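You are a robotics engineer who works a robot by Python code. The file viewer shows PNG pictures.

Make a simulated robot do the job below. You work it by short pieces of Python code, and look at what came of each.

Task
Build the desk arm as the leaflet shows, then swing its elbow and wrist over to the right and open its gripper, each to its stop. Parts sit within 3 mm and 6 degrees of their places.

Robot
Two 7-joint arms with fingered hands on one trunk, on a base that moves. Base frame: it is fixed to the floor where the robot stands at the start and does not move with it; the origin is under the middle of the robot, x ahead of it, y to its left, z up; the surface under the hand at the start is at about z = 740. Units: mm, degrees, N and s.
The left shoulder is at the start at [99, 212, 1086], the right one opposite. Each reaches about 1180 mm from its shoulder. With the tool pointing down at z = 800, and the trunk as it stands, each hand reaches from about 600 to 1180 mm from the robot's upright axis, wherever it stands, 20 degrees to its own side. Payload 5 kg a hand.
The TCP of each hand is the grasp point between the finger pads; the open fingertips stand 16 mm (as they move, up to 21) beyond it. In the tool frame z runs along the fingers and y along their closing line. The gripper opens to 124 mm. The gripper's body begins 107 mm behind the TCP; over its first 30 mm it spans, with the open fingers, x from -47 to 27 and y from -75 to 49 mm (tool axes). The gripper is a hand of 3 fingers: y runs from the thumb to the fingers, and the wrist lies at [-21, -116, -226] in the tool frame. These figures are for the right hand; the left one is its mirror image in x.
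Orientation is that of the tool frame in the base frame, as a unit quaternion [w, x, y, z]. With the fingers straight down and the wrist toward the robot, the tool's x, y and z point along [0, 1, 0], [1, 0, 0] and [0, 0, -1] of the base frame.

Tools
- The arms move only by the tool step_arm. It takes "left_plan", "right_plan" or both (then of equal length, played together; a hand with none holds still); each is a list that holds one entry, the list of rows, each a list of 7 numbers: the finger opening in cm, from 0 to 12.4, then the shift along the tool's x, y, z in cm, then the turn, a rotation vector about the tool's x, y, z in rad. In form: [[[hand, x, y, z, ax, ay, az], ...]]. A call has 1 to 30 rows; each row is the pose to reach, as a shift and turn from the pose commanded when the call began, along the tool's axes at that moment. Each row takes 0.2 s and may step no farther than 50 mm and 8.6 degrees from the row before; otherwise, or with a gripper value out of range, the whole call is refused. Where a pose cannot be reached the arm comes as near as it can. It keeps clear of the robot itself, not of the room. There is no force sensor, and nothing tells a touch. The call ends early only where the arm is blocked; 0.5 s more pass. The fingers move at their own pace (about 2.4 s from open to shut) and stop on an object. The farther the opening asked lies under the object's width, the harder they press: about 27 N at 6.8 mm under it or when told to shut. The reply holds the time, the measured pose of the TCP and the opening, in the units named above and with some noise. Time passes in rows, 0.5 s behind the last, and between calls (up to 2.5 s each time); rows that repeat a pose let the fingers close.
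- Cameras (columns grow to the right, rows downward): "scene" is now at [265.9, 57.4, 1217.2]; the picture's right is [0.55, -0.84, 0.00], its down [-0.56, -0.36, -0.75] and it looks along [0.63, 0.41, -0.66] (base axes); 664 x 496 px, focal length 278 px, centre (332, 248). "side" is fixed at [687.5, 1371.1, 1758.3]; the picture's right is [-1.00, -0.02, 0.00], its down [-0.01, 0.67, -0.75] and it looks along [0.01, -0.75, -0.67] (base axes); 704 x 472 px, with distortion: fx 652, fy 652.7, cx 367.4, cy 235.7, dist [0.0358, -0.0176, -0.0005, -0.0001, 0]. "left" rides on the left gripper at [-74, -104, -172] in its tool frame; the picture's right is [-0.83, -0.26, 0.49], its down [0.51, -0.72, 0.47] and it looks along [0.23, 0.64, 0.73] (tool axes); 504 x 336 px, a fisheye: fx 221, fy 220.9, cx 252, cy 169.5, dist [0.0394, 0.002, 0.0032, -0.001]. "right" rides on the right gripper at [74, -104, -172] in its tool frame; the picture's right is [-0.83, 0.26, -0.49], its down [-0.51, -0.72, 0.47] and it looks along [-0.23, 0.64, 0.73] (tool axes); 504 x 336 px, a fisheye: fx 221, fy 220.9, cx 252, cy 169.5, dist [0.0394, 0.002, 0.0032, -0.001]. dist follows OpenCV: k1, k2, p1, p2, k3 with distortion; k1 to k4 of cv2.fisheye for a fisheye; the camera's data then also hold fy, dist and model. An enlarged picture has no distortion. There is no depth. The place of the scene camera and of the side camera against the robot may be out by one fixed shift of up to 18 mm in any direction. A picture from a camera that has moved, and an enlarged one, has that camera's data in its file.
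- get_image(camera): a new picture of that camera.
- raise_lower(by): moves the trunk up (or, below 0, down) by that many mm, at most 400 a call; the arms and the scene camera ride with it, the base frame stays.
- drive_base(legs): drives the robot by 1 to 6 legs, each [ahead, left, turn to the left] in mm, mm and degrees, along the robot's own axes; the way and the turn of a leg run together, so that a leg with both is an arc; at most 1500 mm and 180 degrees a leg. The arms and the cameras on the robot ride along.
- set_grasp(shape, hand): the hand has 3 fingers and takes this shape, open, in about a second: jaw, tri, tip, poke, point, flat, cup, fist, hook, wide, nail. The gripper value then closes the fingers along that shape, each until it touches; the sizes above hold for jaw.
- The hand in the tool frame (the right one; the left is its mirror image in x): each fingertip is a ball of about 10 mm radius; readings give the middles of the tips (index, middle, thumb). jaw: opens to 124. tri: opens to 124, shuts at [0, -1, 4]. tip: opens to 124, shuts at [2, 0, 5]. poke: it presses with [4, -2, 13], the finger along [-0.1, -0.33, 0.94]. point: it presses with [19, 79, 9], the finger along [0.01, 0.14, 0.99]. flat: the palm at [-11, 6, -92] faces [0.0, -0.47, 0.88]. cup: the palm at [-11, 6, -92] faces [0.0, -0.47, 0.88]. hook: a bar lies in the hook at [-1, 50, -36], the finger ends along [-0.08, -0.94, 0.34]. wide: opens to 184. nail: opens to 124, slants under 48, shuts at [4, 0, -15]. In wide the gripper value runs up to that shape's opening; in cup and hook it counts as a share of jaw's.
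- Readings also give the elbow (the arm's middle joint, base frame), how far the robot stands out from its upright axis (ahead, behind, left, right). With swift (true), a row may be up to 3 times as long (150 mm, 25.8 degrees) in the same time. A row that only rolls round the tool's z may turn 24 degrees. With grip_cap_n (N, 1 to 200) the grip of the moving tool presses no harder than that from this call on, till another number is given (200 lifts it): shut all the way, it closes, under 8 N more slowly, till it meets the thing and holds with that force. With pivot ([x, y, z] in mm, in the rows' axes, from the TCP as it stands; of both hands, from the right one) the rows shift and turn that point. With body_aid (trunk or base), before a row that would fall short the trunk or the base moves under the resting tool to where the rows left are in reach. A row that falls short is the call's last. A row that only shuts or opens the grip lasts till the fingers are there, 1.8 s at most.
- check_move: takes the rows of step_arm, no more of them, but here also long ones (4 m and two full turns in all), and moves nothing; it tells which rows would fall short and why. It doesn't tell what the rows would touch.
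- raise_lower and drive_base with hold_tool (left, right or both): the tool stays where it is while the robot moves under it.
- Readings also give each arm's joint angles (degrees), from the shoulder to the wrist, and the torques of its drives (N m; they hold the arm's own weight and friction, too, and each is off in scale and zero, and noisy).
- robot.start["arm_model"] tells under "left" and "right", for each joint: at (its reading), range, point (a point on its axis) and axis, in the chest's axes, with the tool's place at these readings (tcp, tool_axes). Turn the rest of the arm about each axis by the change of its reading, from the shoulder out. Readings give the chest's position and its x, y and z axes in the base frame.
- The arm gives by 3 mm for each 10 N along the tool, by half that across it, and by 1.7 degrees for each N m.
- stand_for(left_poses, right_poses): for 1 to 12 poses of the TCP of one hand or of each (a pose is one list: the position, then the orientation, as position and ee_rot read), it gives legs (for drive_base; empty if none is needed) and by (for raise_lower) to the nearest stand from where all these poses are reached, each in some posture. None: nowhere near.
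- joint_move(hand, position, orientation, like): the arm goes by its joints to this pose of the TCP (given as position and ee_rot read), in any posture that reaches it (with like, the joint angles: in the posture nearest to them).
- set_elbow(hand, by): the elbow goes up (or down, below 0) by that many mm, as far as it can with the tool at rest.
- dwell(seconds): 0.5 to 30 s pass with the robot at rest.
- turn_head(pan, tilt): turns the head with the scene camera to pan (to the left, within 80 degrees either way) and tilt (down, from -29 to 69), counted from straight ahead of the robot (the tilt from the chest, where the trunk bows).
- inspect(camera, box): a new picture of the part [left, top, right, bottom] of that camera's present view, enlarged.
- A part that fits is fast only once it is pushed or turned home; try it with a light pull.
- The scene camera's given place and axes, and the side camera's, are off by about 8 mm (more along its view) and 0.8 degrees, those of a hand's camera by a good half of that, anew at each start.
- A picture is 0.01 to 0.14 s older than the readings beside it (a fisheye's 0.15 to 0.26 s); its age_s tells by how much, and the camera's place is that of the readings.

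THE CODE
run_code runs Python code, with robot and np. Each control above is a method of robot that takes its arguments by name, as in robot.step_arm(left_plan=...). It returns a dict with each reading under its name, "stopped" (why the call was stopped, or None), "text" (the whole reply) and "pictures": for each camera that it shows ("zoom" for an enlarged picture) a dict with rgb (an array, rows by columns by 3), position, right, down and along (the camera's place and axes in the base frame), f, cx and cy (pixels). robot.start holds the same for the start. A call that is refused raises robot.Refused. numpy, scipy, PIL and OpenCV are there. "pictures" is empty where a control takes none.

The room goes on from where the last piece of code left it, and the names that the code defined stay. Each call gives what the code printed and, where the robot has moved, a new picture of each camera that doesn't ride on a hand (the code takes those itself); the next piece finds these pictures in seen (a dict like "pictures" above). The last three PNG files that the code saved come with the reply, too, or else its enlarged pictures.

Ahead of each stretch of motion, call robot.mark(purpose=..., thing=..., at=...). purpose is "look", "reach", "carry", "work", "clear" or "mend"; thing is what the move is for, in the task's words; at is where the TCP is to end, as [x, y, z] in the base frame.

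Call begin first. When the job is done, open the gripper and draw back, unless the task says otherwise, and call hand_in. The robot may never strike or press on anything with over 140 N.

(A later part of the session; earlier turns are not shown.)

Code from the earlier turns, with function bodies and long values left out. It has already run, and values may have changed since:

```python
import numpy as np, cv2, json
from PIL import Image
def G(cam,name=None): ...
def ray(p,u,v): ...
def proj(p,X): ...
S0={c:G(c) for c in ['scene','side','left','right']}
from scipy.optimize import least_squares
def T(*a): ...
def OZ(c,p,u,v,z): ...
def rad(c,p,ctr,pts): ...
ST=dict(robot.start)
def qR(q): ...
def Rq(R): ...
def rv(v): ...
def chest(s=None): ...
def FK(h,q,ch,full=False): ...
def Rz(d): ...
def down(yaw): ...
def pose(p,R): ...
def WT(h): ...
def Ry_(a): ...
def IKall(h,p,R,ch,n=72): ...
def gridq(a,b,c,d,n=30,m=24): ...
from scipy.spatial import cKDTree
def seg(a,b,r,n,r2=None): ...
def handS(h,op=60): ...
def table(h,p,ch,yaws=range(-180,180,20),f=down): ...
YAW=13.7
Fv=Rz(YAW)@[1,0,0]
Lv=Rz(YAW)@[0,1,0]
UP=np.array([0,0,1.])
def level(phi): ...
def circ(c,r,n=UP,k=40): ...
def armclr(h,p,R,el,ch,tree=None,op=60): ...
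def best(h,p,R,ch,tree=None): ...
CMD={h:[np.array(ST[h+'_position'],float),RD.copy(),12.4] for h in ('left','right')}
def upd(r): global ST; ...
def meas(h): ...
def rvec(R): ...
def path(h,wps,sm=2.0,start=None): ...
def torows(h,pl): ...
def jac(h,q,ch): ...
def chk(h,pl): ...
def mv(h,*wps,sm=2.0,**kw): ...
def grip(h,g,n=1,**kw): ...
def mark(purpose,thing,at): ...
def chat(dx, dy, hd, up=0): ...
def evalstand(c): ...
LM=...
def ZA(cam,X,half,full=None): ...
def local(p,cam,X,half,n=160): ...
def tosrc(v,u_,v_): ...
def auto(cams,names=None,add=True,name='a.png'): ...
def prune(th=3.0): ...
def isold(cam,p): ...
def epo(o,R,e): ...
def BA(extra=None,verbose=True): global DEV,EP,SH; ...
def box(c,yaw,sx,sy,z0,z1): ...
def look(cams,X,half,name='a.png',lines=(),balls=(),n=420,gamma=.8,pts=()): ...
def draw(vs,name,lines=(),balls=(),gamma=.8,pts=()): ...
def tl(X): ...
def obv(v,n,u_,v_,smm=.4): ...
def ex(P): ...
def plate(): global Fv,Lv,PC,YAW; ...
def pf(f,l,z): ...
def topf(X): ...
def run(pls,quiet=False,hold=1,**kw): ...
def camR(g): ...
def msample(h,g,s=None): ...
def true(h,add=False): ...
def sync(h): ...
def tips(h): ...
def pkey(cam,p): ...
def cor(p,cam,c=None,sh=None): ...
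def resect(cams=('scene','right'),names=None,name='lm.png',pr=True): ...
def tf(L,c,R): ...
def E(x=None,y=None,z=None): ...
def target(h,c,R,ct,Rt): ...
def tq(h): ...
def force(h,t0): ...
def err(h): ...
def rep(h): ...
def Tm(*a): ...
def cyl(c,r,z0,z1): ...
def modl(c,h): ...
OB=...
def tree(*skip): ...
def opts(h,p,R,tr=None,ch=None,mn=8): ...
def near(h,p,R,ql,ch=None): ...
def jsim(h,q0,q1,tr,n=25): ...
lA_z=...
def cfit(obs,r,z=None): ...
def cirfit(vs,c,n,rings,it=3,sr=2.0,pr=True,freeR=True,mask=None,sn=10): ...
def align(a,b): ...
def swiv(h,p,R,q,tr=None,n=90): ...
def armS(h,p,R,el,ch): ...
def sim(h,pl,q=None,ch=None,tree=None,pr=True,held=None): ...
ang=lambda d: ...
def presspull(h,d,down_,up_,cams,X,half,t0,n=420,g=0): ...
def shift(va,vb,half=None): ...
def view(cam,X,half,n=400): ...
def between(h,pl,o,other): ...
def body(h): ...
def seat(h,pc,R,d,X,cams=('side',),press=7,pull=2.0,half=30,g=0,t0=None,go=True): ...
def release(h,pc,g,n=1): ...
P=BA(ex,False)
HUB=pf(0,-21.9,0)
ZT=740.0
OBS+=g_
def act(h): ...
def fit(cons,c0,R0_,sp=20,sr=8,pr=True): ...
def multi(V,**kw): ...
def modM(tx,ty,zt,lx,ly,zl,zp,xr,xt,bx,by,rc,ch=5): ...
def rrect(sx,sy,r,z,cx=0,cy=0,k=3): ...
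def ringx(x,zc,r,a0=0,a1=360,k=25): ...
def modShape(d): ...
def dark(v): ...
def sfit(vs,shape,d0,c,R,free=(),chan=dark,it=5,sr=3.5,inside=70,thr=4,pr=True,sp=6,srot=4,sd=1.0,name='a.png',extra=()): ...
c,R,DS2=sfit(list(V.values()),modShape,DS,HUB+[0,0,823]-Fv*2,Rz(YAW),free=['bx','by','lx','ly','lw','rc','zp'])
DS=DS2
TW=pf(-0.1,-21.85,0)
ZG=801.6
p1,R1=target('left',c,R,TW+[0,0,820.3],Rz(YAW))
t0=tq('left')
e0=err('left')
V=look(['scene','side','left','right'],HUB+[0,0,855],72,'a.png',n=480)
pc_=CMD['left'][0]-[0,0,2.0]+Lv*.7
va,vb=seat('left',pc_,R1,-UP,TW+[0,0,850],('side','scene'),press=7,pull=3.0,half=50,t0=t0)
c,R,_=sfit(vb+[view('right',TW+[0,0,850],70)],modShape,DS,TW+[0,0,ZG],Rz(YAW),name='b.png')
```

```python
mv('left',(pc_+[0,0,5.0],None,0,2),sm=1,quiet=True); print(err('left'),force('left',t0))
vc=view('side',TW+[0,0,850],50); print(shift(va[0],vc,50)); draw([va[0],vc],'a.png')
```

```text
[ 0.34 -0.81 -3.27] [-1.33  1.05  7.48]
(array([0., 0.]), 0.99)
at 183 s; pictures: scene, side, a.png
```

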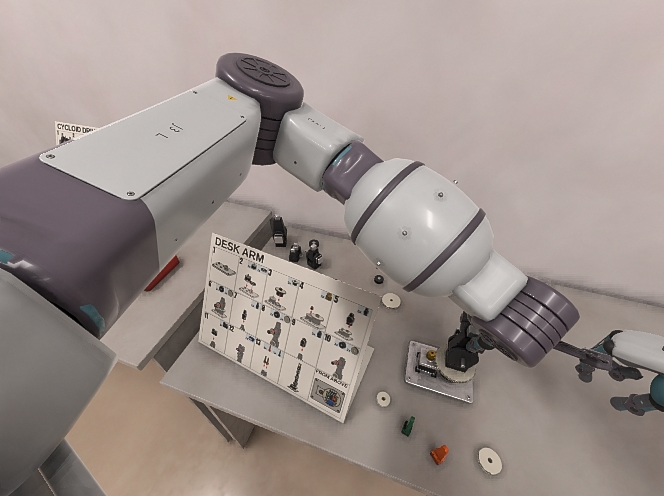

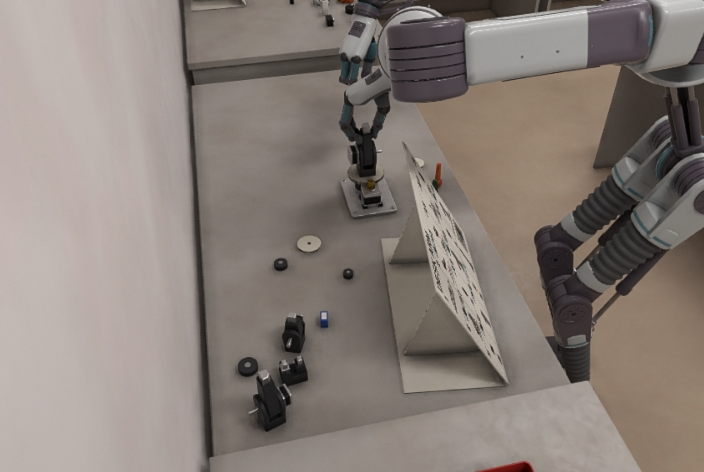

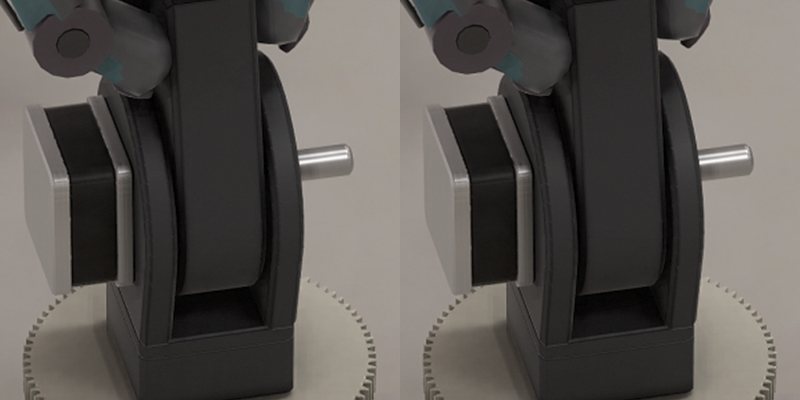

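```python
mark('clear','shoulder module',pc_)
release('left',pc_+[0,0,1.5],4.4); print(ST['left_gripper_width'])
OB.pop('sh'); ZS=802.9
def boxpts(c,sx,sy,z0,z1,yaw=None):
    g=np.array(np.meshgrid(np.linspace(-sx/2,sx/2,max(2,int(sx/6))),np.linspace(-sy/2,sy/2,max(2,int(sy/6))),np.linspace(z0,z1,max(2,int((z1-z0)/6))))).reshape(3,-1).T
    return g@Rz(YAW if yaw is None else yaw).T+np.r_[c[:2],0]
OB['tower']=np.vstack([boxpts(TW,40,60,ZS,ZS+84),boxpts(TW,22,40,ZS+84,ZS+131),boxpts(TW+Fv*30,22,42,ZS+32,ZS+75)])
OB['green']=np.vstack([cyl([542,109],14,ZT,ZT+18),cyl([542,109],8,ZT,ZT+71)]); OB['orange']=np.vstack([cyl([528,43],14,ZT,ZT+18),cyl([528,43],8,ZT,ZT+71)])
OB['table']=np.array([pf(f,l,ZT) for f in np.arange(-242,-40,10) for l in np.arange(-350,250,10)])
for h,phis in (('right',(0,30,90,165,180,195)),('left',(-15,0,15,30,60,90,180))):
    for phi in phis:
        p=TW-Fv*55+[0,0,856.4]; c_=[armclr(h,p+Fv*a,level(phi),np.array([300,0,1200.]),chest(),tree('tower'),34)[0] for a in (-12,0,13)]
        print(h,phi,np.round(c_),opts(h,p,level(phi),tree('tower'),mn=3))
for y in (-40,-20,0,20,40,60,80): print('cap1',y,int(armclr('left',np.r_[P['cap1'][:2],756],down(y),np.array([300,0,1200.]),chest(),tree(),55)[0]),opts('left',np.r_[P['cap1'][:2],756],down(y))[:1])
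```

```text
44.3
right 0 [ 3. -2. -4.] [([32, 26, -68, 114, 108, 93, -3], 846, 22, 52)]
right 30 [ 1. -0.  0.] [([42, 29, -75, 121, -48, -99, -160], 874, 12, 93), ([29, 24, -61, 121, 125, 89, 12], 838, 22, 101)]
right 90 [-4. -5. -5.] [([102, 31, -132, 133, -4, -84, -63], 1181, 11, 135)]
right 165 [11. 12. 15.] [([93, 51, -127, 126, -65, -46, 22], 1150, 18, 121), ([3, -1, -2, 126, -115, 54, 14], 823, 18, 121)]
right 180 [19. 19. 19.] [([81, 54, -116, 122, -82, -44, 42], 1108, 21, 93), ([2, -1, -1, 122, -100, 51, 15], 823, 21, 93)]
right 195 [-5. -5. -6.] [([78, 52, -115, 119, -93, -52, 62], 1090, 25, 63), ([2, -1, -1, 119, -85, 49, 14], 824, 22, 63)]
left -15 [-6. -5. -6.] [([3, 6, -30, 118, -107, -8, 23], 825, 25, 63), ([0, 1, -25, 118, 10, 2, -97], 831, 23, 63)]
left 0 [19. 19. 19.] [([0, 1, -26, 122, -10, -11, -90], 830, 22, 93), ([7, 11, -35, 122, 130, 18, 138], 821, 22, 93)]
left 15 [24. 23. 23.] [([1, 0, -28, 124, -14, -24, -98], 827, 19, 107), ([12, 16, -41, 124, 141, 34, 120], 819, 19, 102)]
left 30 [21. 19. 20.] [([3, -2, -30, 126, -20, -37, -107], 824, 18, 117), ([19, 18, -48, 126, 145, 50, 109], 821, 18, 101)]
left 60 [ 6.  9. 11.] [([10, -1, -38, 125, -35, -62, -117], 811, 19, 132), ([10, -1, -38, 125, 145, 62, 63], 811, 19, 132)]
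left 90 [-1.  1.  2.] [([22, 2, -49, 119, -45, -87, -127], 804, 24, 119), ([22, 2, -49, 119, 135, 87, 53], 804, 24, 119)]
left 180 [ 0. -0. -0.] [([21, -7, -48, 94, 82, 98, -8], 812, 15, 52)]
cap1 -40 10 [([104, 6, 120, 55, -62, -73, -116], 1191, 26, 83)]
cap1 -20 2 [([107, 2, 123, 65, -56, -63, -108], 1211, 24, 76)]
cap1 0 1 [([109, -3, 125, 72, -51, -50, -98], 1230, 20, 73)]
cap1 20 0 [([111, -6, 128, 76, -50, -36, -84], 1246, 17, 74)]
cap1 40 -2 [([113, -8, 131, 77, -58, -22, -61], 1256, 14, 80)]
cap1 60 3 [([109, 48, -125, 74, 54, -58, 110], 1240, 22, 52)]
cap1 80 3 [([107, 43, -122, 67, 62, -69, 121], 1226, 25, 68)]
at 185 s; pictures: scene, side
```

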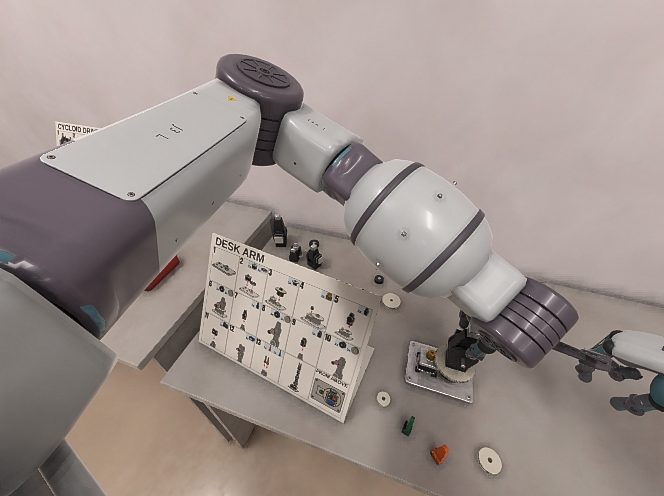

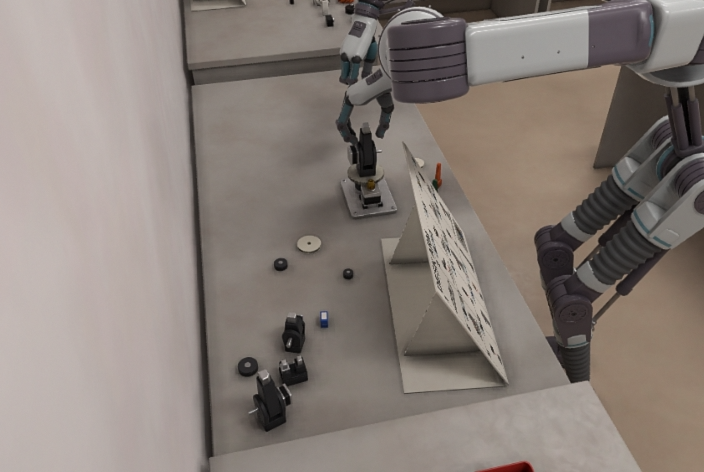

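```python
p=TW-Fv*48+[0,0,856.4]
for phi in (0,15,30,45):
    Q,EL,mg=IKall('left',p,level(phi),chest(),36); print('phi',phi)
    for a,e,m in sorted(zip(Q,EL,mg),key=lambda t:t[0][0]):
        if a[5]<0 and a[1]<95 and a[0]>30: print('  ',a.round(),e.round(),'m',int(m),'clr',int(armclr('left',p,level(phi),e,chest(),tree('tower'))[1]))
```

```text
phi 0
   [ 36.  33. -68. 121. -63. -49.  -6.] [264. 531. 876.] m 22 clr 66
   [ 45.  35. -79. 121. -61. -57.  -1.] [322. 547. 905.] m 22 clr 71
   [ 56.  36. -90. 121. -60. -65.   4.] [379. 552. 939.] m 22 clr 63
   [  66.   35. -102.  121.  -57.  -73.    9.] [434. 546. 976.] m 22 clr 51
   [  75.   32. -113.  121.  -54.  -80.   15.] [ 485.  529. 1015.] m 22 clr 35
   [  84.   28. -122.  121.  -50.  -87.   20.] [ 530.  503. 1056.] m 22 clr 18
   [  92.   23. -131.  121.  -46.  -94.   26.] [ 569.  467. 1097.] m 15 clr 26
   [  98.   18. -139.  121.  -41. -100.   33.] [ 599.  423. 1136.] m 8 clr 27
   [ 103.   11. -146.  121.  -35. -106.   40.] [ 621.  372. 1173.] m 1 clr 29
phi 15
   [ 38.  32. -69. 124. -48. -54. -29.] [278. 525. 877.] m 20 clr 81
   [ 47.  34. -79. 124. -47. -61. -22.] [336. 541. 908.] m 20 clr 80
   [ 58.  35. -90. 124. -46. -68. -15.] [393. 546. 944.] m 20 clr 67
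   [  68.   34. -101.  124.  -44.  -74.   -8.] [447. 540. 984.] m 20 clr 51
   [  78.   32. -112.  124.  -42.  -80.   -1.] [ 497.  524. 1026.] m 20 clr 30
   [  86.   28. -121.  124.  -38.  -86.    6.] [ 541.  498. 1070.] m 20 clr 20
   [  94.   23. -130.  124.  -34.  -92.   13.] [ 578.  462. 1114.] m 16 clr 35
   [ 100.   17. -138.  124.  -30.  -97.   21.] [ 607.  418. 1157.] m 9 clr 36
   [ 106.   10. -144.  124.  -24. -101.   29.] [ 626.  367. 1196.] m 2 clr 39
phi 30
   [ 31.  26. -60. 125. -36. -58. -57.] [239. 484. 848.] m 18 clr 90
   [ 40.  30. -69. 125. -37. -63. -48.] [296. 510. 874.] m 18 clr 93
   [ 49.  32. -79. 125. -36. -68. -40.] [353. 526. 907.] m 18 clr 81
   [ 60.  33. -90. 125. -35. -74. -32.] [410. 531. 946.] m 18 clr 66
   [  70.   32. -100.  125.  -32.  -79.  -24.] [462. 526. 988.] m 18 clr 41
   [  79.   30. -111.  125.  -30.  -84.  -17.] [ 511.  511. 1034.] m 18 clr 23
   [  88.   26. -120.  125.  -26.  -88.   -8.] [ 553.  485. 1081.] m 18 clr 21
   [  96.   21. -128.  125.  -22.  -92.   -0.] [ 588.  450. 1128.] m 18 clr 42
   [ 103.   16. -136.  125.  -18.  -95.    9.] [ 614.  407. 1173.] m 11 clr 43
   [ 108.    9. -142.  125.  -13.  -97.   18.] [ 631.  357. 1216.] m 5 clr 49
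   [ 113.    2. -148.  125.   -8.  -99.   27.] [ 638.  301. 1255.] m 0 clr 64
phi 45
   [ 33.  23. -61. 126. -31. -69. -73.] [258. 461. 843.] m 18 clr 95
   [ 42.  27. -70. 126. -30. -74. -64.] [315. 487. 870.] m 18 clr 92
   [ 51.  29. -79. 126. -28. -78. -56.] [372. 504. 904.] m 18 clr 79
   [ 61.  30. -89. 126. -25. -82. -48.] [427. 510. 944.] m 18 clr 53
   [ 71.  29. -99. 126. -22. -86. -39.] [478. 505. 989.] m 18 clr 29
   [  80.   27. -109.  126.  -18.  -89.  -31.] [ 524.  491. 1037.] m 18 clr 15
   [  89.   24. -118.  126.  -14.  -92.  -22.] [ 564.  466. 1086.] m 18 clr 22
   [  97.   19. -126.  126.  -10.  -94.  -13.] [ 596.  432. 1136.] m 18 clr 44
   [ 104.   14. -133.  126.   -5.  -95.   -4.] [ 620.  391. 1185.] m 13 clr 48
   [ 110.    8. -139.  126.   -1.  -95.    5.] [ 634.  342. 1231.] m 7 clr 60
   [ 115.    1. -145.  126.    4.  -95.   15.] [ 639.  289. 1273.] m 2 clr 80
at 185 s; pictures: none, as the robot has not moved
```

```python
p0=CMD['left'][0].copy(); pcw=np.r_[P['cap1'][:2]+[0,-10],930]
pl=path('left',[(p0+[0,0,55],None,4.4,18),([860,330,1010],down(40),5.6,42),(pcw,down(70),5.6,40)],sm=3); sim('left',pl,tree=tree('tower'))
mark('reach','large cap',pcw); run({'left':pl})
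g_=resect(('scene','left','right'),pr=True); OBS+=g_
DE=dict(bx=38,by=32,bh=18,lx=20,ly=25,lw=40,zl=115,zp=44,rc=24)
VE=look(['scene','side','left'],[862,720,805],80,'a.png',n=480); VE['lA']=local(lA_z['elb'],'left',[862,720,805],80,480)
cE,RE,DE2=sfit(list(VE.values()),modShape,DE,np.array([862,720.,ZT]),Rz(212),free=list(DE),sr=6,it=7,sd=4,name='a.png')
DW=dict(bx=36,by=28,bh=16,lx=19,ly=22,lw=30,zl=74,zp=36,rc=17)
VW=look(['scene','side','left'],[838,554,785],62,'b.png',n=480); VW['lA']=local(lA_z['wr'],'left',[838,554,785],62,480)
cW,RW,DW2=sfit(list(VW.values()),modShape,DW,np.array([838,554.5,ZT]),Rz(260),free=list(DW),sr=6,it=7,sd=4,name='b.png')
```

```text
left 21 rows; end q [ 119.   53. -115.   82.   59.  -79.  108.] elbow [ 473.  664. 1300.] maxerr 0.2 margin 21 hand 23 arm 109 dq 4
left t 189.8 cmd [918.99 604.19 930.  ] err(f,l,z) [-1.7   0.1  -0.89] rot [-0.1 -0.2 -0.1] w 54.5 
  q [ 118.   53. -115.   83.   59.  -78.  108.] el [ 472.  664. 1302.] tips [[-8.4, 37.5, 6.2], [16.4, 37.6, 5.1], [-0.9, -37.6, 3.4]]
scene dev [-0.08 -0.05 -0.25 -0.01 -0.01  0.02] {'TL': 0.1, 'BL': 0.2, 'BR': 0.1, 'discA': 0.1, 'discB': 0.2, 'disc3': 0.3, 'cap1': 0.1, 'cap2': 0.0}
left dev [ 0.08  0.24 -0.1  -0.05  0.02  0.01] {'cap1': 0.1}
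right dev [-0.68 -0.01  0.29 -0.01 -0.04  0.02] {'TR': 0.1, 'BL': 0.2, 'BR': 0.2, 'discA': 0.4, 'discB': 0.5, 'disc3': 0.2, 'cap1': 0.4, 'cap2': 0.2, 'cap3': 0.4}
sfit [860.9  721.13 739.6 ] plate [306.15 575.17 739.6 ] rot(f,l,z) ('yaw', np.float64(-147.5627417649713), array([ 0., -0.,  1.])) inl 245 / 258 {'bx': 40.2, 'by': 37.6, 'bh': 20.6, 'lx': 21.5, 'ly': 26.3, 'lw': 41.1, 'zl': 113.9, 'zp': 47.7, 'rc': 23.7} sd [0.09 0.08 0.13 0.08 0.07 0.22]
sfit [836.71 554.97 739.3 ] plate [242.57 419.76 739.3 ] rot(f,l,z) ('yaw', np.float64(-99.3354119247286), array([0., 0., 1.])) inl 202 / 207 {'bx': 39.7, 'by': 31.6, 'bh': 22.7, 'lx': 23.4, 'ly': 22.2, 'lw': 29.0, 'zl': 75.1, 'zp': 42.1, 'rc': 17.7} sd [0.08 0.1  0.14 0.18 0.11 0.24]
at 190 s; pictures: scene, side, lm.png, a.png, b.png
```

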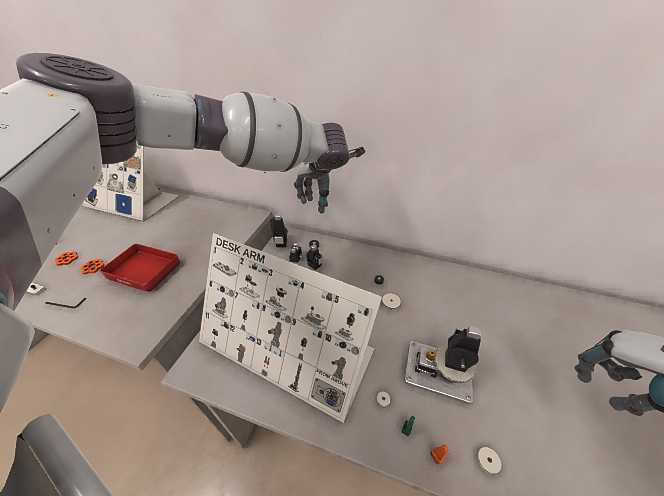

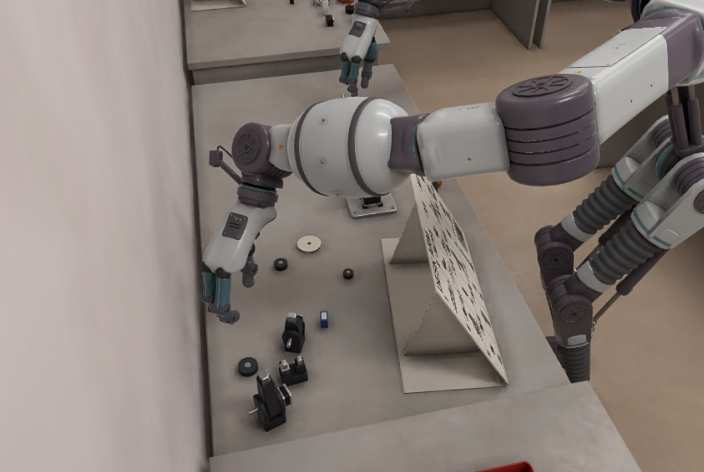

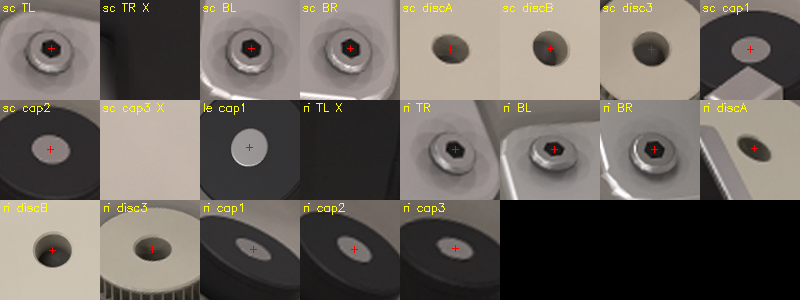

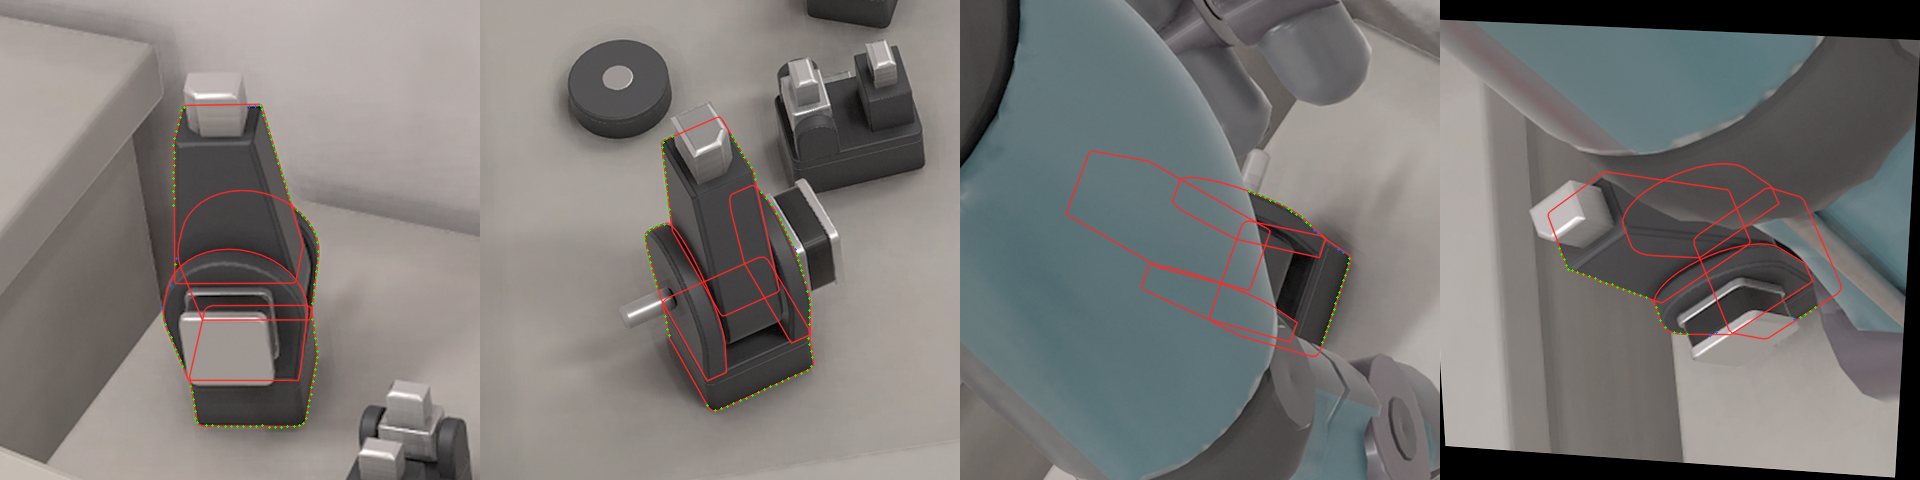

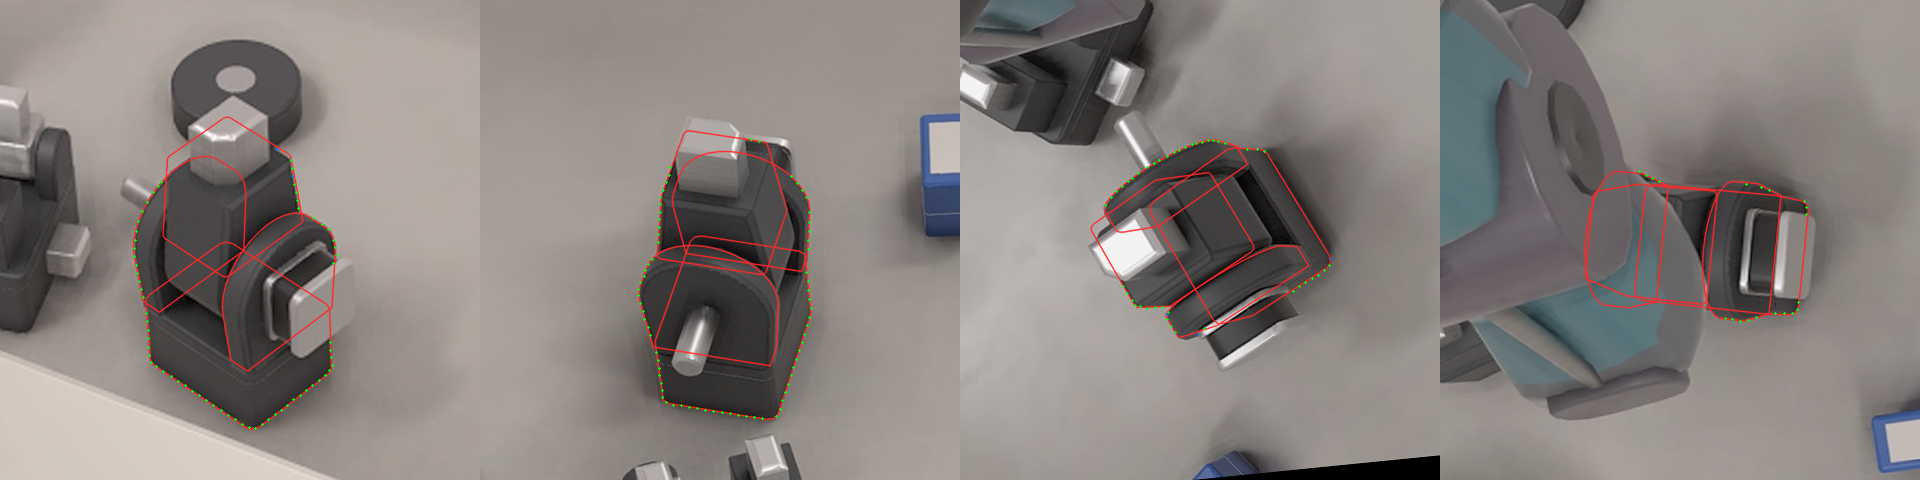

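```python
DE,DW=DE2,DW2; cE[2]=ZT-.4; yE=212.4; cW[2]=ZT-.5; yW=260.7
def modpts(c,yaw,d,mot):
    c=np.array(c); f=Rz(yaw)@[1,0,0]; z=c[2]
    return np.vstack([boxpts(c,40,2*d['rc'],z,z+d['zp']+d['rc'],yaw),boxpts(c,22,(d['ly']+d['lw'])/2,z+d['zp'],z+d['zl'],yaw),boxpts(c,15,20,z+d['zl'],z+d['zl']+14,yaw),
      boxpts(c+f*30,22,mot,z+d['zp']-mot/2,z+d['zp']+mot/2,yaw),boxpts(c-f*29,20,8,z+d['zp']-4,z+d['zp']+4,yaw)])
OB['elb']=modpts(cE,yE,DE,32); OB['wr']=modpts(cW,yW,DW,22); OB['tower']=modpts(TW+[0,0,ZS],YAW,DS,42)
sc=G('scene'); nb_,e=T(('side',S0['side'],590,382),('scene',sc,146,366)); print('neighbour corner',nb_,e,OZ('scene',sc,270,209,nb_[2]))
nb2=OZ('scene',sc,270,209,nb_[2]); OB['next']=gridq(nb_,nb2,nb2+Lv*300,nb_+Lv*300,50,25)
for y in (-40,-20,0,20,40,60,80): print('cap1',y,int(armclr('left',np.r_[P['cap1'][:2],756],down(y),np.array([300,0,1200.]),chest(),tree(),55)[0]),end='; ')
print()
PIN1=TW+[0,0,ZS+53.5]
for y in (90,104,120):
    Rg=down(y); pg=np.r_[P['discA'][:2],755.4]+Rg@[3.5,0,0]
    wp=[([860,-20,930],down(y-15),7,40),(pg+[10,-20,90],Rg,7,35),(pg,Rg,7,15)]
    o=sim('right',path('right',wp,sm=3),tree=tree('table'))
    Rl=level(178); pl_=PIN1-Fv*72
    Rmid=rv(rvec(Rl@Rg.T)*.35)@Rg
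    wp2=[(pg+[0,0,40],None,0,10),([870,60,900],Rg,0,30),([760,-110,930],Rmid,0,30),(pl_+[0,-40,50],Rl,0,30),(pl_,Rl,0,15),(pl_+Fv*30,Rl,0,15)]
    o2=sim('right',path('right',wp2,sm=3,start=(pg,Rg,0)),o[-1][0],tree=tree(),held=34); print([(int(a[4]),int(a[5]),int(a[6])) for a in o2[::3]])
```

```text
neighbour corner [313.45 668.21 789.79] [8.5, 8.5] [958.21 857.24 789.79]
cap1 -40 10; cap1 -20 2; cap1 0 1; cap1 20 6; cap1 40 7; cap1 60 14; cap1 80 24; 
right 22 rows; end q [ 89.  12. -89.  67.  95. -48. -45.] elbow [ 592. -187. 1091.] maxerr 0.3 margin 32 hand 61 arm 22 dq 5
right 37 rows; end q [ 23.  44. -42. 121. -17.   0. -44.] elbow [ 183. -438.  924.] maxerr 0.2 margin 12 hand 6 arm 24 dq 20
[(61, 23, 0), (68, 41, 0), (65, 76, 2), (84, 138, 2), (99, 203, 2), (71, 234, 6), (74, 270, 4), (88, 290, 8), (48, 252, 17), (36, 176, 9), (24, 129, 1), (17, 100, 1), (6, 94, 0)]
right 22 rows; end q [ 89.   9. -88.  60. 104. -57. -65.] elbow [ 595. -160. 1091.] maxerr 0.3 margin 32 hand 59 arm 26 dq 8
right 36 rows; end q [ 23.  44. -42. 121.  -4.   0. -57.] elbow [ 183. -438.  924.] maxerr 0.3 margin 13 hand 6 arm 27 dq 22
[(60, 26, 0), (74, 44, 0), (76, 83, 2), (106, 145, 2), (91, 184, 2), (64, 246, 6), (85, 285, 4), (84, 289, 8), (40, 239, 19), (37, 161, 6), (21, 119, 1), (13, 96, 1)]
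right 24 rows; end q [ 89.   4. -87.  51. 109. -68. -83.] elbow [ 599. -118. 1096.] maxerr 0.3 margin 27 hand 77 arm 35 dq 9
right 36 rows; end q [ 23.  44. -42. 121.   7.   0. -68.] elbow [ 183. -438.  924.] maxerr 0.3 margin 13 hand 6 arm 36 dq 24
[(77, 36, 0), (91, 53, 1), (103, 85, 2), (100, 142, 2), (83, 153, 2), (60, 251, 7), (88, 290, 5), (84, 292, 9), (41, 243, 24), (37, 161, 6), (21, 119, 1), (13, 96, 1)]
at 190 s; pictures: none, as the robot has not moved
```

```python
Rg=down(112); pg=np.r_[P['discA'][:2],755.4]+Rg@[3.7,0,0]
mark('reach','large pulley',pg)
r=robot.set_grasp(shape='jaw',hand='right'); upd(r); CMD['right'][2]=12.4
wp=[([860,-20,930],down(95),7,40),(pg+[10,-20,90],Rg,7,35),(pg+[0,0,22],Rg,7,15)]
pl=path('right',wp,sm=3); o=sim('right',pl+[(pg,Rg,7)],tree=tree('table')); print(between('right',pl,o,body('left')))
run({'right':pl})
g_=resect(('right',),pr=True)
dA=P['discA']
V=look(['scene','side','right'],dA,50,'a.png',n=480)
c,n,L=cirfit([v for v in V.values()],dA,UP,[(4.6,0,1),(26.5,0,-1)],sr=2); draw(list(V.values()),'a.png',L,tips('right'))
print(act('right')[0]-CMD['right'][0])
```

```text
right 22 rows; end q [ 89.   6. -87.  56. 106. -62. -74.] elbow [ 597. -141. 1092.] maxerr 0.2 margin 29 hand 66 arm 30 dq 9
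217.52606798358238
right t 195.5 cmd [829.68 269.38 777.4 ] err(f,l,z) [ 0.    0.68 -0.17] rot [-0.1  0.1  0.1] w 70.3 
  q [ 90.   7. -87.  58. 106. -63. -72.] el [ 599. -147. 1104.] tips [[8.0, 44.3, 4.9], [-14.7, 43.6, 4.1], [-0.9, -46.0, 4.3]]
right dev [-0.26  0.58 -0.31 -0.03 -0.04  0.  ] {'TL': 0.3, 'BL': 0.3, 'discA': 0.3, 'disc3': 0.4, 'cap3': 0.2}
circle [833.23 270.62 748.  ] plate [170.58 144.66 748.  ] normal(f,l,z) [0.005, 0.002, 1.0] r [ 4.31 27.03] inliers 245 / 257 sd [0.04 0.04 0.07 0.2  0.19]
[-0.49 -0.4  -0.03]
at 195 s; pictures: scene, side, lm.png, a.png
```

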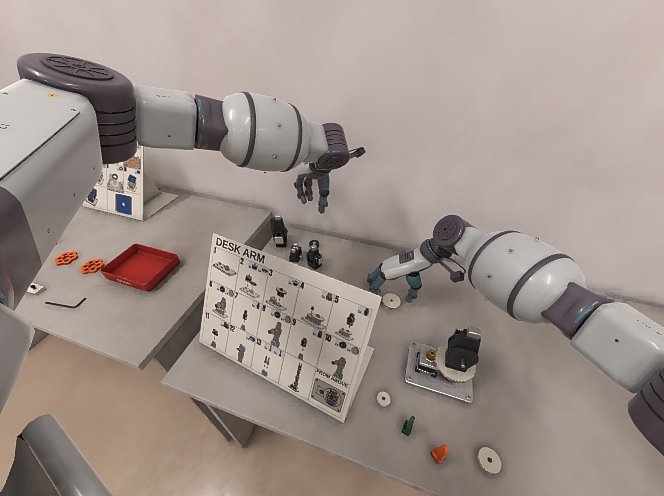

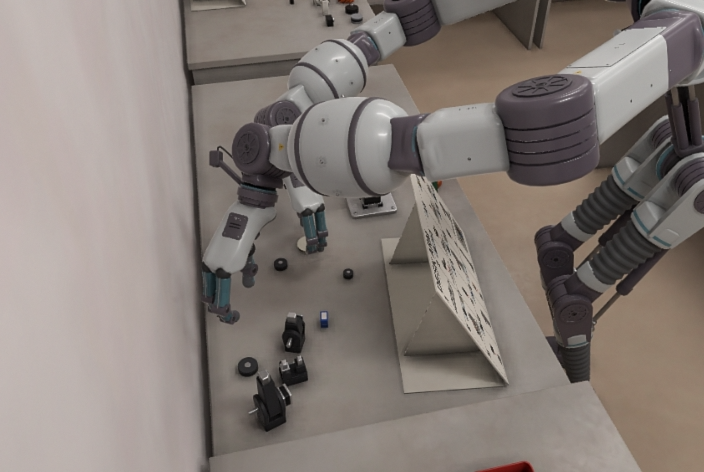

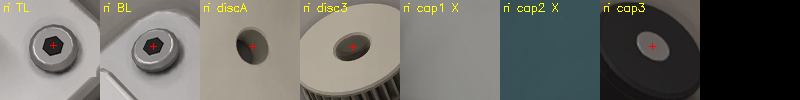

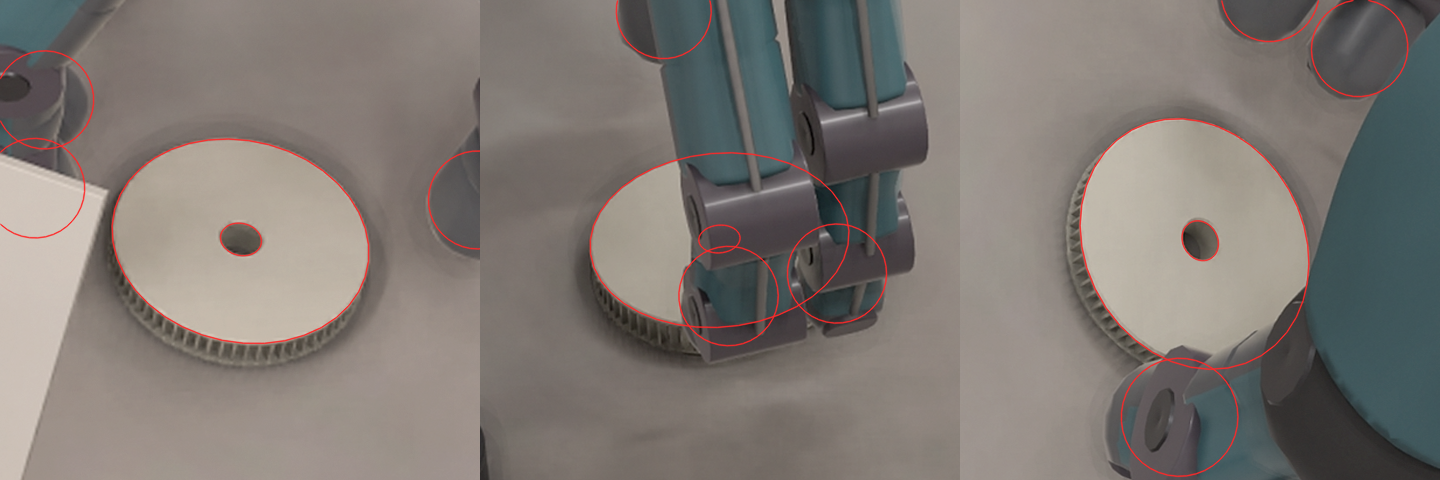

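```python
pg=np.r_[c[:2],755.4]+Rg@[3.7,0.8,0]+[.3,.1,0]; t0r=tq('right')
mv('right',(pg,Rg,6.6,6),sm=1.5,hold=0); print(force('right',t0r))
grip('right',0,n=5,hold=0,grip_cap_n=20)
LM.pop('discA')
mark('carry','large pulley',pg+[0,0,25])
mv('right',(pg+[0,0,24],None,0,5),sm=1.5)
Xd=np.r_[c[:2],764]
resect(('right',),pr=False)
V=look(['scene','side','right'],Xd,45,'a.png',n=480)
```

```text
right t 196.8 cmd [829.8  270.08 755.4 ] err(f,l,z) [-1.4  -0.24  0.73] rot [-0.1  0.2  0.1] w 65.7 
  q [ 89.   6. -87.  56. 106. -63. -74.] el [ 596. -139. 1091.] tips [[8.4, 42.9, 4.9], [-15.2, 43.5, 5.7], [0.8, -43.1, 4.2]]
[-0.44 -0.11 -0.18]
right t 198.6 cmd [829.8  270.08 755.4 ] err(f,l,z) [-1.32 -0.53  0.95] rot [-0.1  0.2  0.1] w 44.2 
  q [ 89.   6. -86.  56. 106. -63. -74.] el [ 598. -139. 1090.] tips [[7.8, 29.7, 4.7], [-14.0, 32.0, 5.3], [0.4, -34.3, 3.5]]
right t 200.6 cmd [829.8  270.08 779.4 ] err(f,l,z) [-0.56  1.36  0.34] rot [0.  0.1 0.1] w 44.6 
  q [ 91.   7. -87.  58. 107. -63. -72.] el [ 603. -147. 1104.] tips [[7.8, 29.7, 4.7], [-14.0, 32.0, 5.3], [0.4, -34.3, 3.5]]
at 201 s; pictures: scene, side, lm.png, a.png
```

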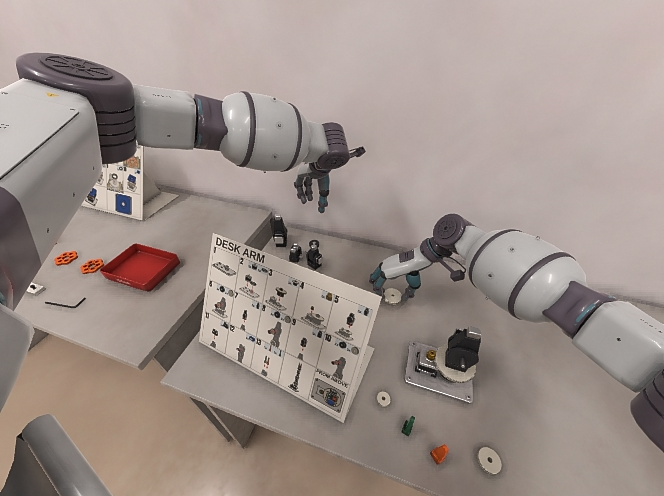

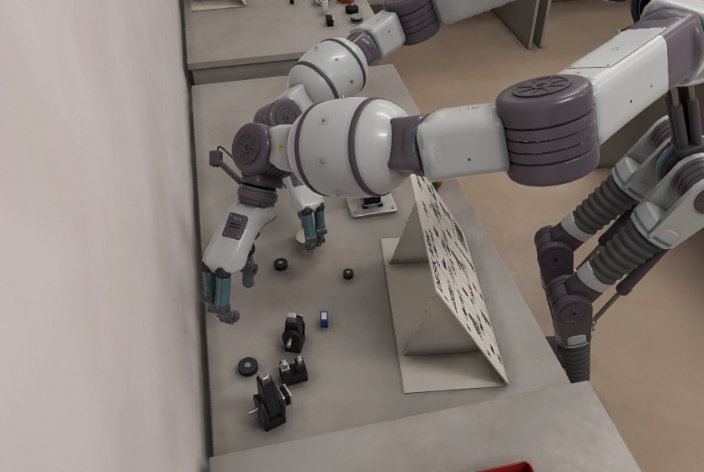

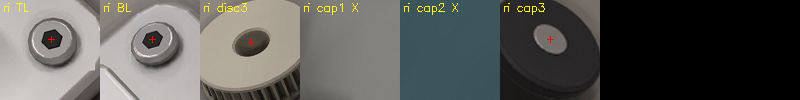

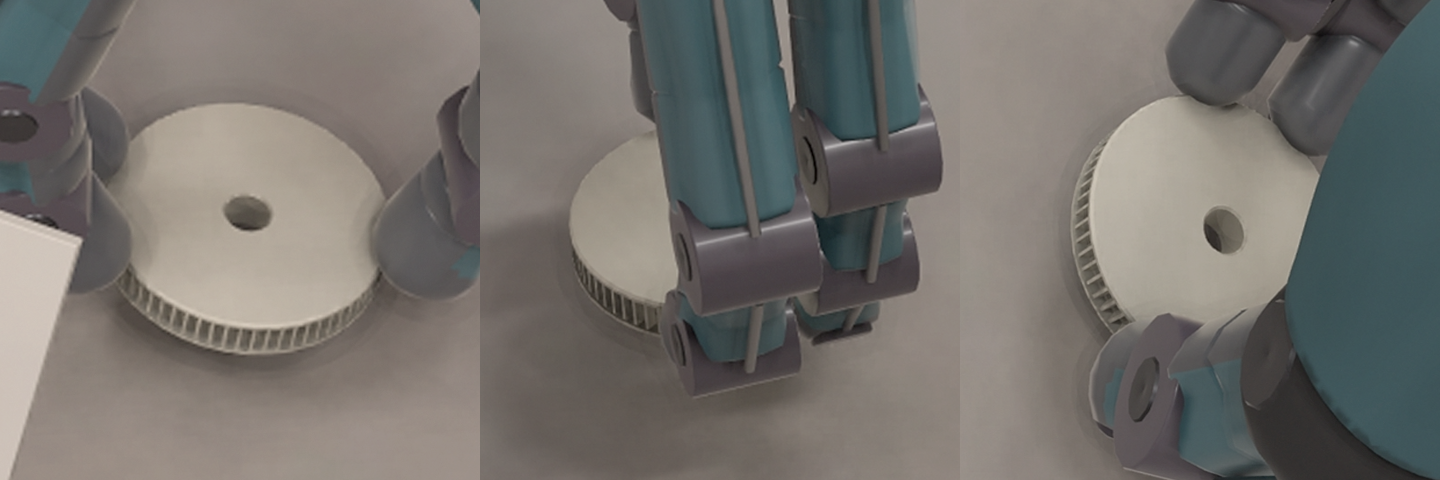

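```python
c,n,L=cirfit(list(V.values()),Xd+[0,-1,7.5],UP,[(4.35,0,1),(27,0,-1)],sr=3,it=5)
p,R=CMD['right'][:2]; cb=(c-p)@R; nb=n@R; print(cb,nb)
def hold_pose(phi,cb,nb,X):
    R=level(phi); R=align(R@nb,-Fv)@R; return X-R@cb,R
ph,Rl=hold_pose(176,cb,nb,PIN1-Fv*(38.7+8+6))
Rmid=rv(rvec(Rl@Rg.T)*.35)@Rg
wp=[(p+[0,0,25],None,0,12),([870,60,900],Rg,0,32),([760,-110,935],Rmid,0,32),(ph-Fv*14+[0,-35,55],Rl,0,30),(ph-Fv*10,Rl,0,15),(ph,Rl,0,6)]
pl=path('right',wp,sm=3); o=sim('right',pl,tree=tree('tower'),held=45); sim('right',pl[:-8],tree=tree(),held=45)
print([(int(a[4]),int(a[5]),int(a[6]),int(a[3])) for a in o[::3]]); chk('right',pl)
```

```text
circle [834.1  270.85 771.02] plate [171.47 144.67 771.02] normal(f,l,z) [0.013, 0.019, 1.0] r [ 4.28 27.03] inliers 175 / 213 sd [0.04 0.05 0.07 0.24 0.24]
[-4.27 -0.9   8.38] [-0.02  0.02 -1.  ]
right 33 rows; end q [ 21.  45. -42. 123.   1.   1. -65.] elbow [ 171. -447.  931.] maxerr 0.2 margin 13 hand 11 arm 95 dq 23
right 25 rows; end q [ 22.  56. -40. 131.   7.  -4. -59.] elbow [ 182. -504.  995.] maxerr 0.2 margin 13 hand 32 arm 49 dq 23
[(141, 152, 0, 30), (143, 153, 1, 33), (120, 157, 2, 40), (115, 162, 2, 42), (112, 247, 7, 49), (131, 339, 5, 38), (130, 323, 8, 23), (99, 249, 22, 13), (73, 167, 7, 13), (32, 121, 1, 17), (10, 96, 0, 21)]
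every row is in reach
right fingertips at the last pose, as now bent (base frame): [[646.0, 83.0, 842.0], [645.0, 86.0, 865.0], [661.0, 20.0, 855.0]]
at 201 s; pictures: scene, side
```

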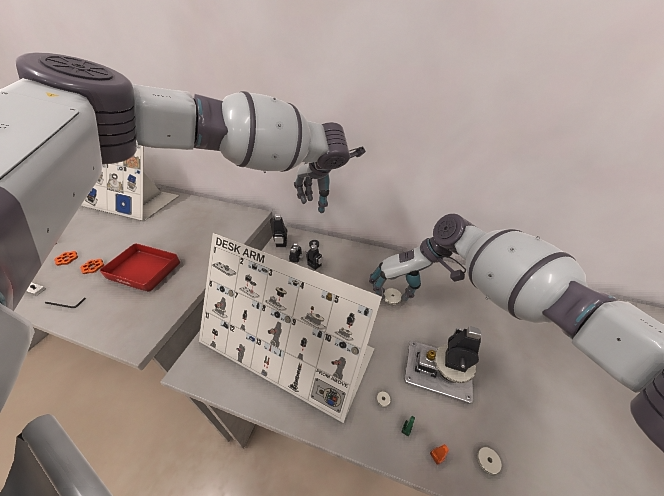

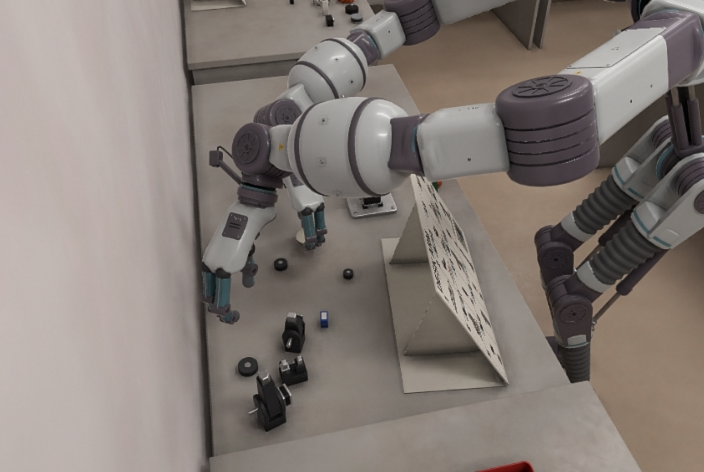

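```python
def clr_by(h,p,R,op,keys):
    H=handS(h,op); Hw=H[:,:3]@R.T+p; o={}
    for k in keys:
        d=cKDTree(OB[k]).query(Hw)[0]-H[:,3]; o[k]=(int(d.min()),H[d.argmin(),:3].round().astype(int).tolist())
    return o
for phi in (164,170,176,180):
    q_,R_=hold_pose(phi,cb,nb,PIN1-Fv*52); print(phi,clr_by('right',q_,R_,45,['green','orange','table','tt','motor']),[clr_by('right',q_+Fv*a,R_,60,['orange','green','tt','motor']) for a in (24,)])
```

```text
164 {'green': (27, [12, 41, -81]), 'orange': (4, [10, 30, -112]), 'table': (43, [74, -104, -172]), 'tt': (25, [9, 32, 5]), 'motor': (44, [9, 32, 5])} [{'orange': (9, [-10, 15, -128]), 'green': (33, [11, 36, -96]), 'tt': (19, [9, 40, 5]), 'motor': (22, [9, 40, 5])}]
170 {'green': (26, [12, 41, -81]), 'orange': (7, [10, 30, -112]), 'table': (31, [74, -104, -172]), 'tt': (28, [9, 32, 5]), 'motor': (45, [9, 32, 5])} [{'orange': (11, [-10, 15, -128]), 'green': (32, [11, 36, -96]), 'tt': (23, [9, 40, 5]), 'motor': (24, [9, 40, 5])}]
176 {'green': (26, [12, 41, -81]), 'orange': (10, [10, 30, -112]), 'table': (19, [74, -104, -172]), 'tt': (32, [9, 32, 5]), 'motor': (46, [9, 32, 5])} [{'orange': (12, [-10, 15, -128]), 'green': (32, [11, 36, -96]), 'tt': (27, [9, 40, 5]), 'motor': (26, [9, 40, 5])}]
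180 {'green': (27, [12, 41, -81]), 'orange': (12, [10, 30, -112]), 'table': (11, [74, -104, -172]), 'tt': (34, [9, 32, 5]), 'motor': (47, [9, 32, 5])} [{'orange': (13, [-10, 15, -128]), 'green': (32, [11, 36, -96]), 'tt': (30, [9, 40, 5]), 'motor': (28, [9, 40, 5])}]
at 201 s; pictures: none, as the robot has not moved
```

```python
ph,Rl=hold_pose(177,cb,nb,PIN1-Fv*(38.7+8+7))
wp=[(p+[0,0,25],None,0,12),([870,60,900],Rg,0,32),([760,-110,935],Rmid,0,32),(ph-Fv*10+[0,-35,60],Rl,0,30),(ph+[0,0,25],Rl,0,14)]
pl=path('right',wp,sm=3); o=sim('right',pl,tree=tree(),held=45)
mark('carry','large pulley',ph); run({'right':pl})
resect(('scene','right'),pr=True)
H=handS('right',45); p,R=CMD['right'][:2]; Hw=np.c_[H[:,:3]@R.T+p,H[:,3]]
Xh=p-Fv*110-Lv*20-[0,0,35]
V=look(['scene','side'],Xh,170,'a.png',n=800)
ims=[]
for v in V.values():
    draw([v],'a.png',[circ(s[:3],s[3],s[:3]-v['position']) for s in Hw[::1] if s[3]>13]); ims.append(np.array(Image.open('a.png')))
Image.fromarray(np.hstack(ims)).save('a.png'); rf=G('right','b.png')
```

```text
right 31 rows; end q [ 21.  46. -41. 125.   3.  -1. -64.] elbow [ 173. -453.  937.] maxerr 0.3 margin 13 hand 23 arm 49 dq 23
right t 208.1 cmd [647.46  53.39 876.96] err(f,l,z) [ 1.16 -1.48  0.58] rot [-0.1 -0.   0.3] w 0.0 
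  q [ 22.  47. -42. 125.  -3.  -0. -58.] el [ 179. -454.  939.] tips [[8.3, 4.6, 4.5], [-14.5, 1.2, 3.4], [-0.8, -5.2, 2.9]]
scene dev [-0.07  0.01 -0.26  0.   -0.01  0.02] {'TL': 0.1, 'BL': 0.2, 'BR': 0.2, 'disc3': 0.0, 'cap1': 0.1, 'cap2': 0.1}
right dev [-0.44 -0.41 -0.77  0.02 -0.04  0.01] {'discB': 0.2}
at 208 s; pictures: scene, side, lm.png, a.png, b.png
```

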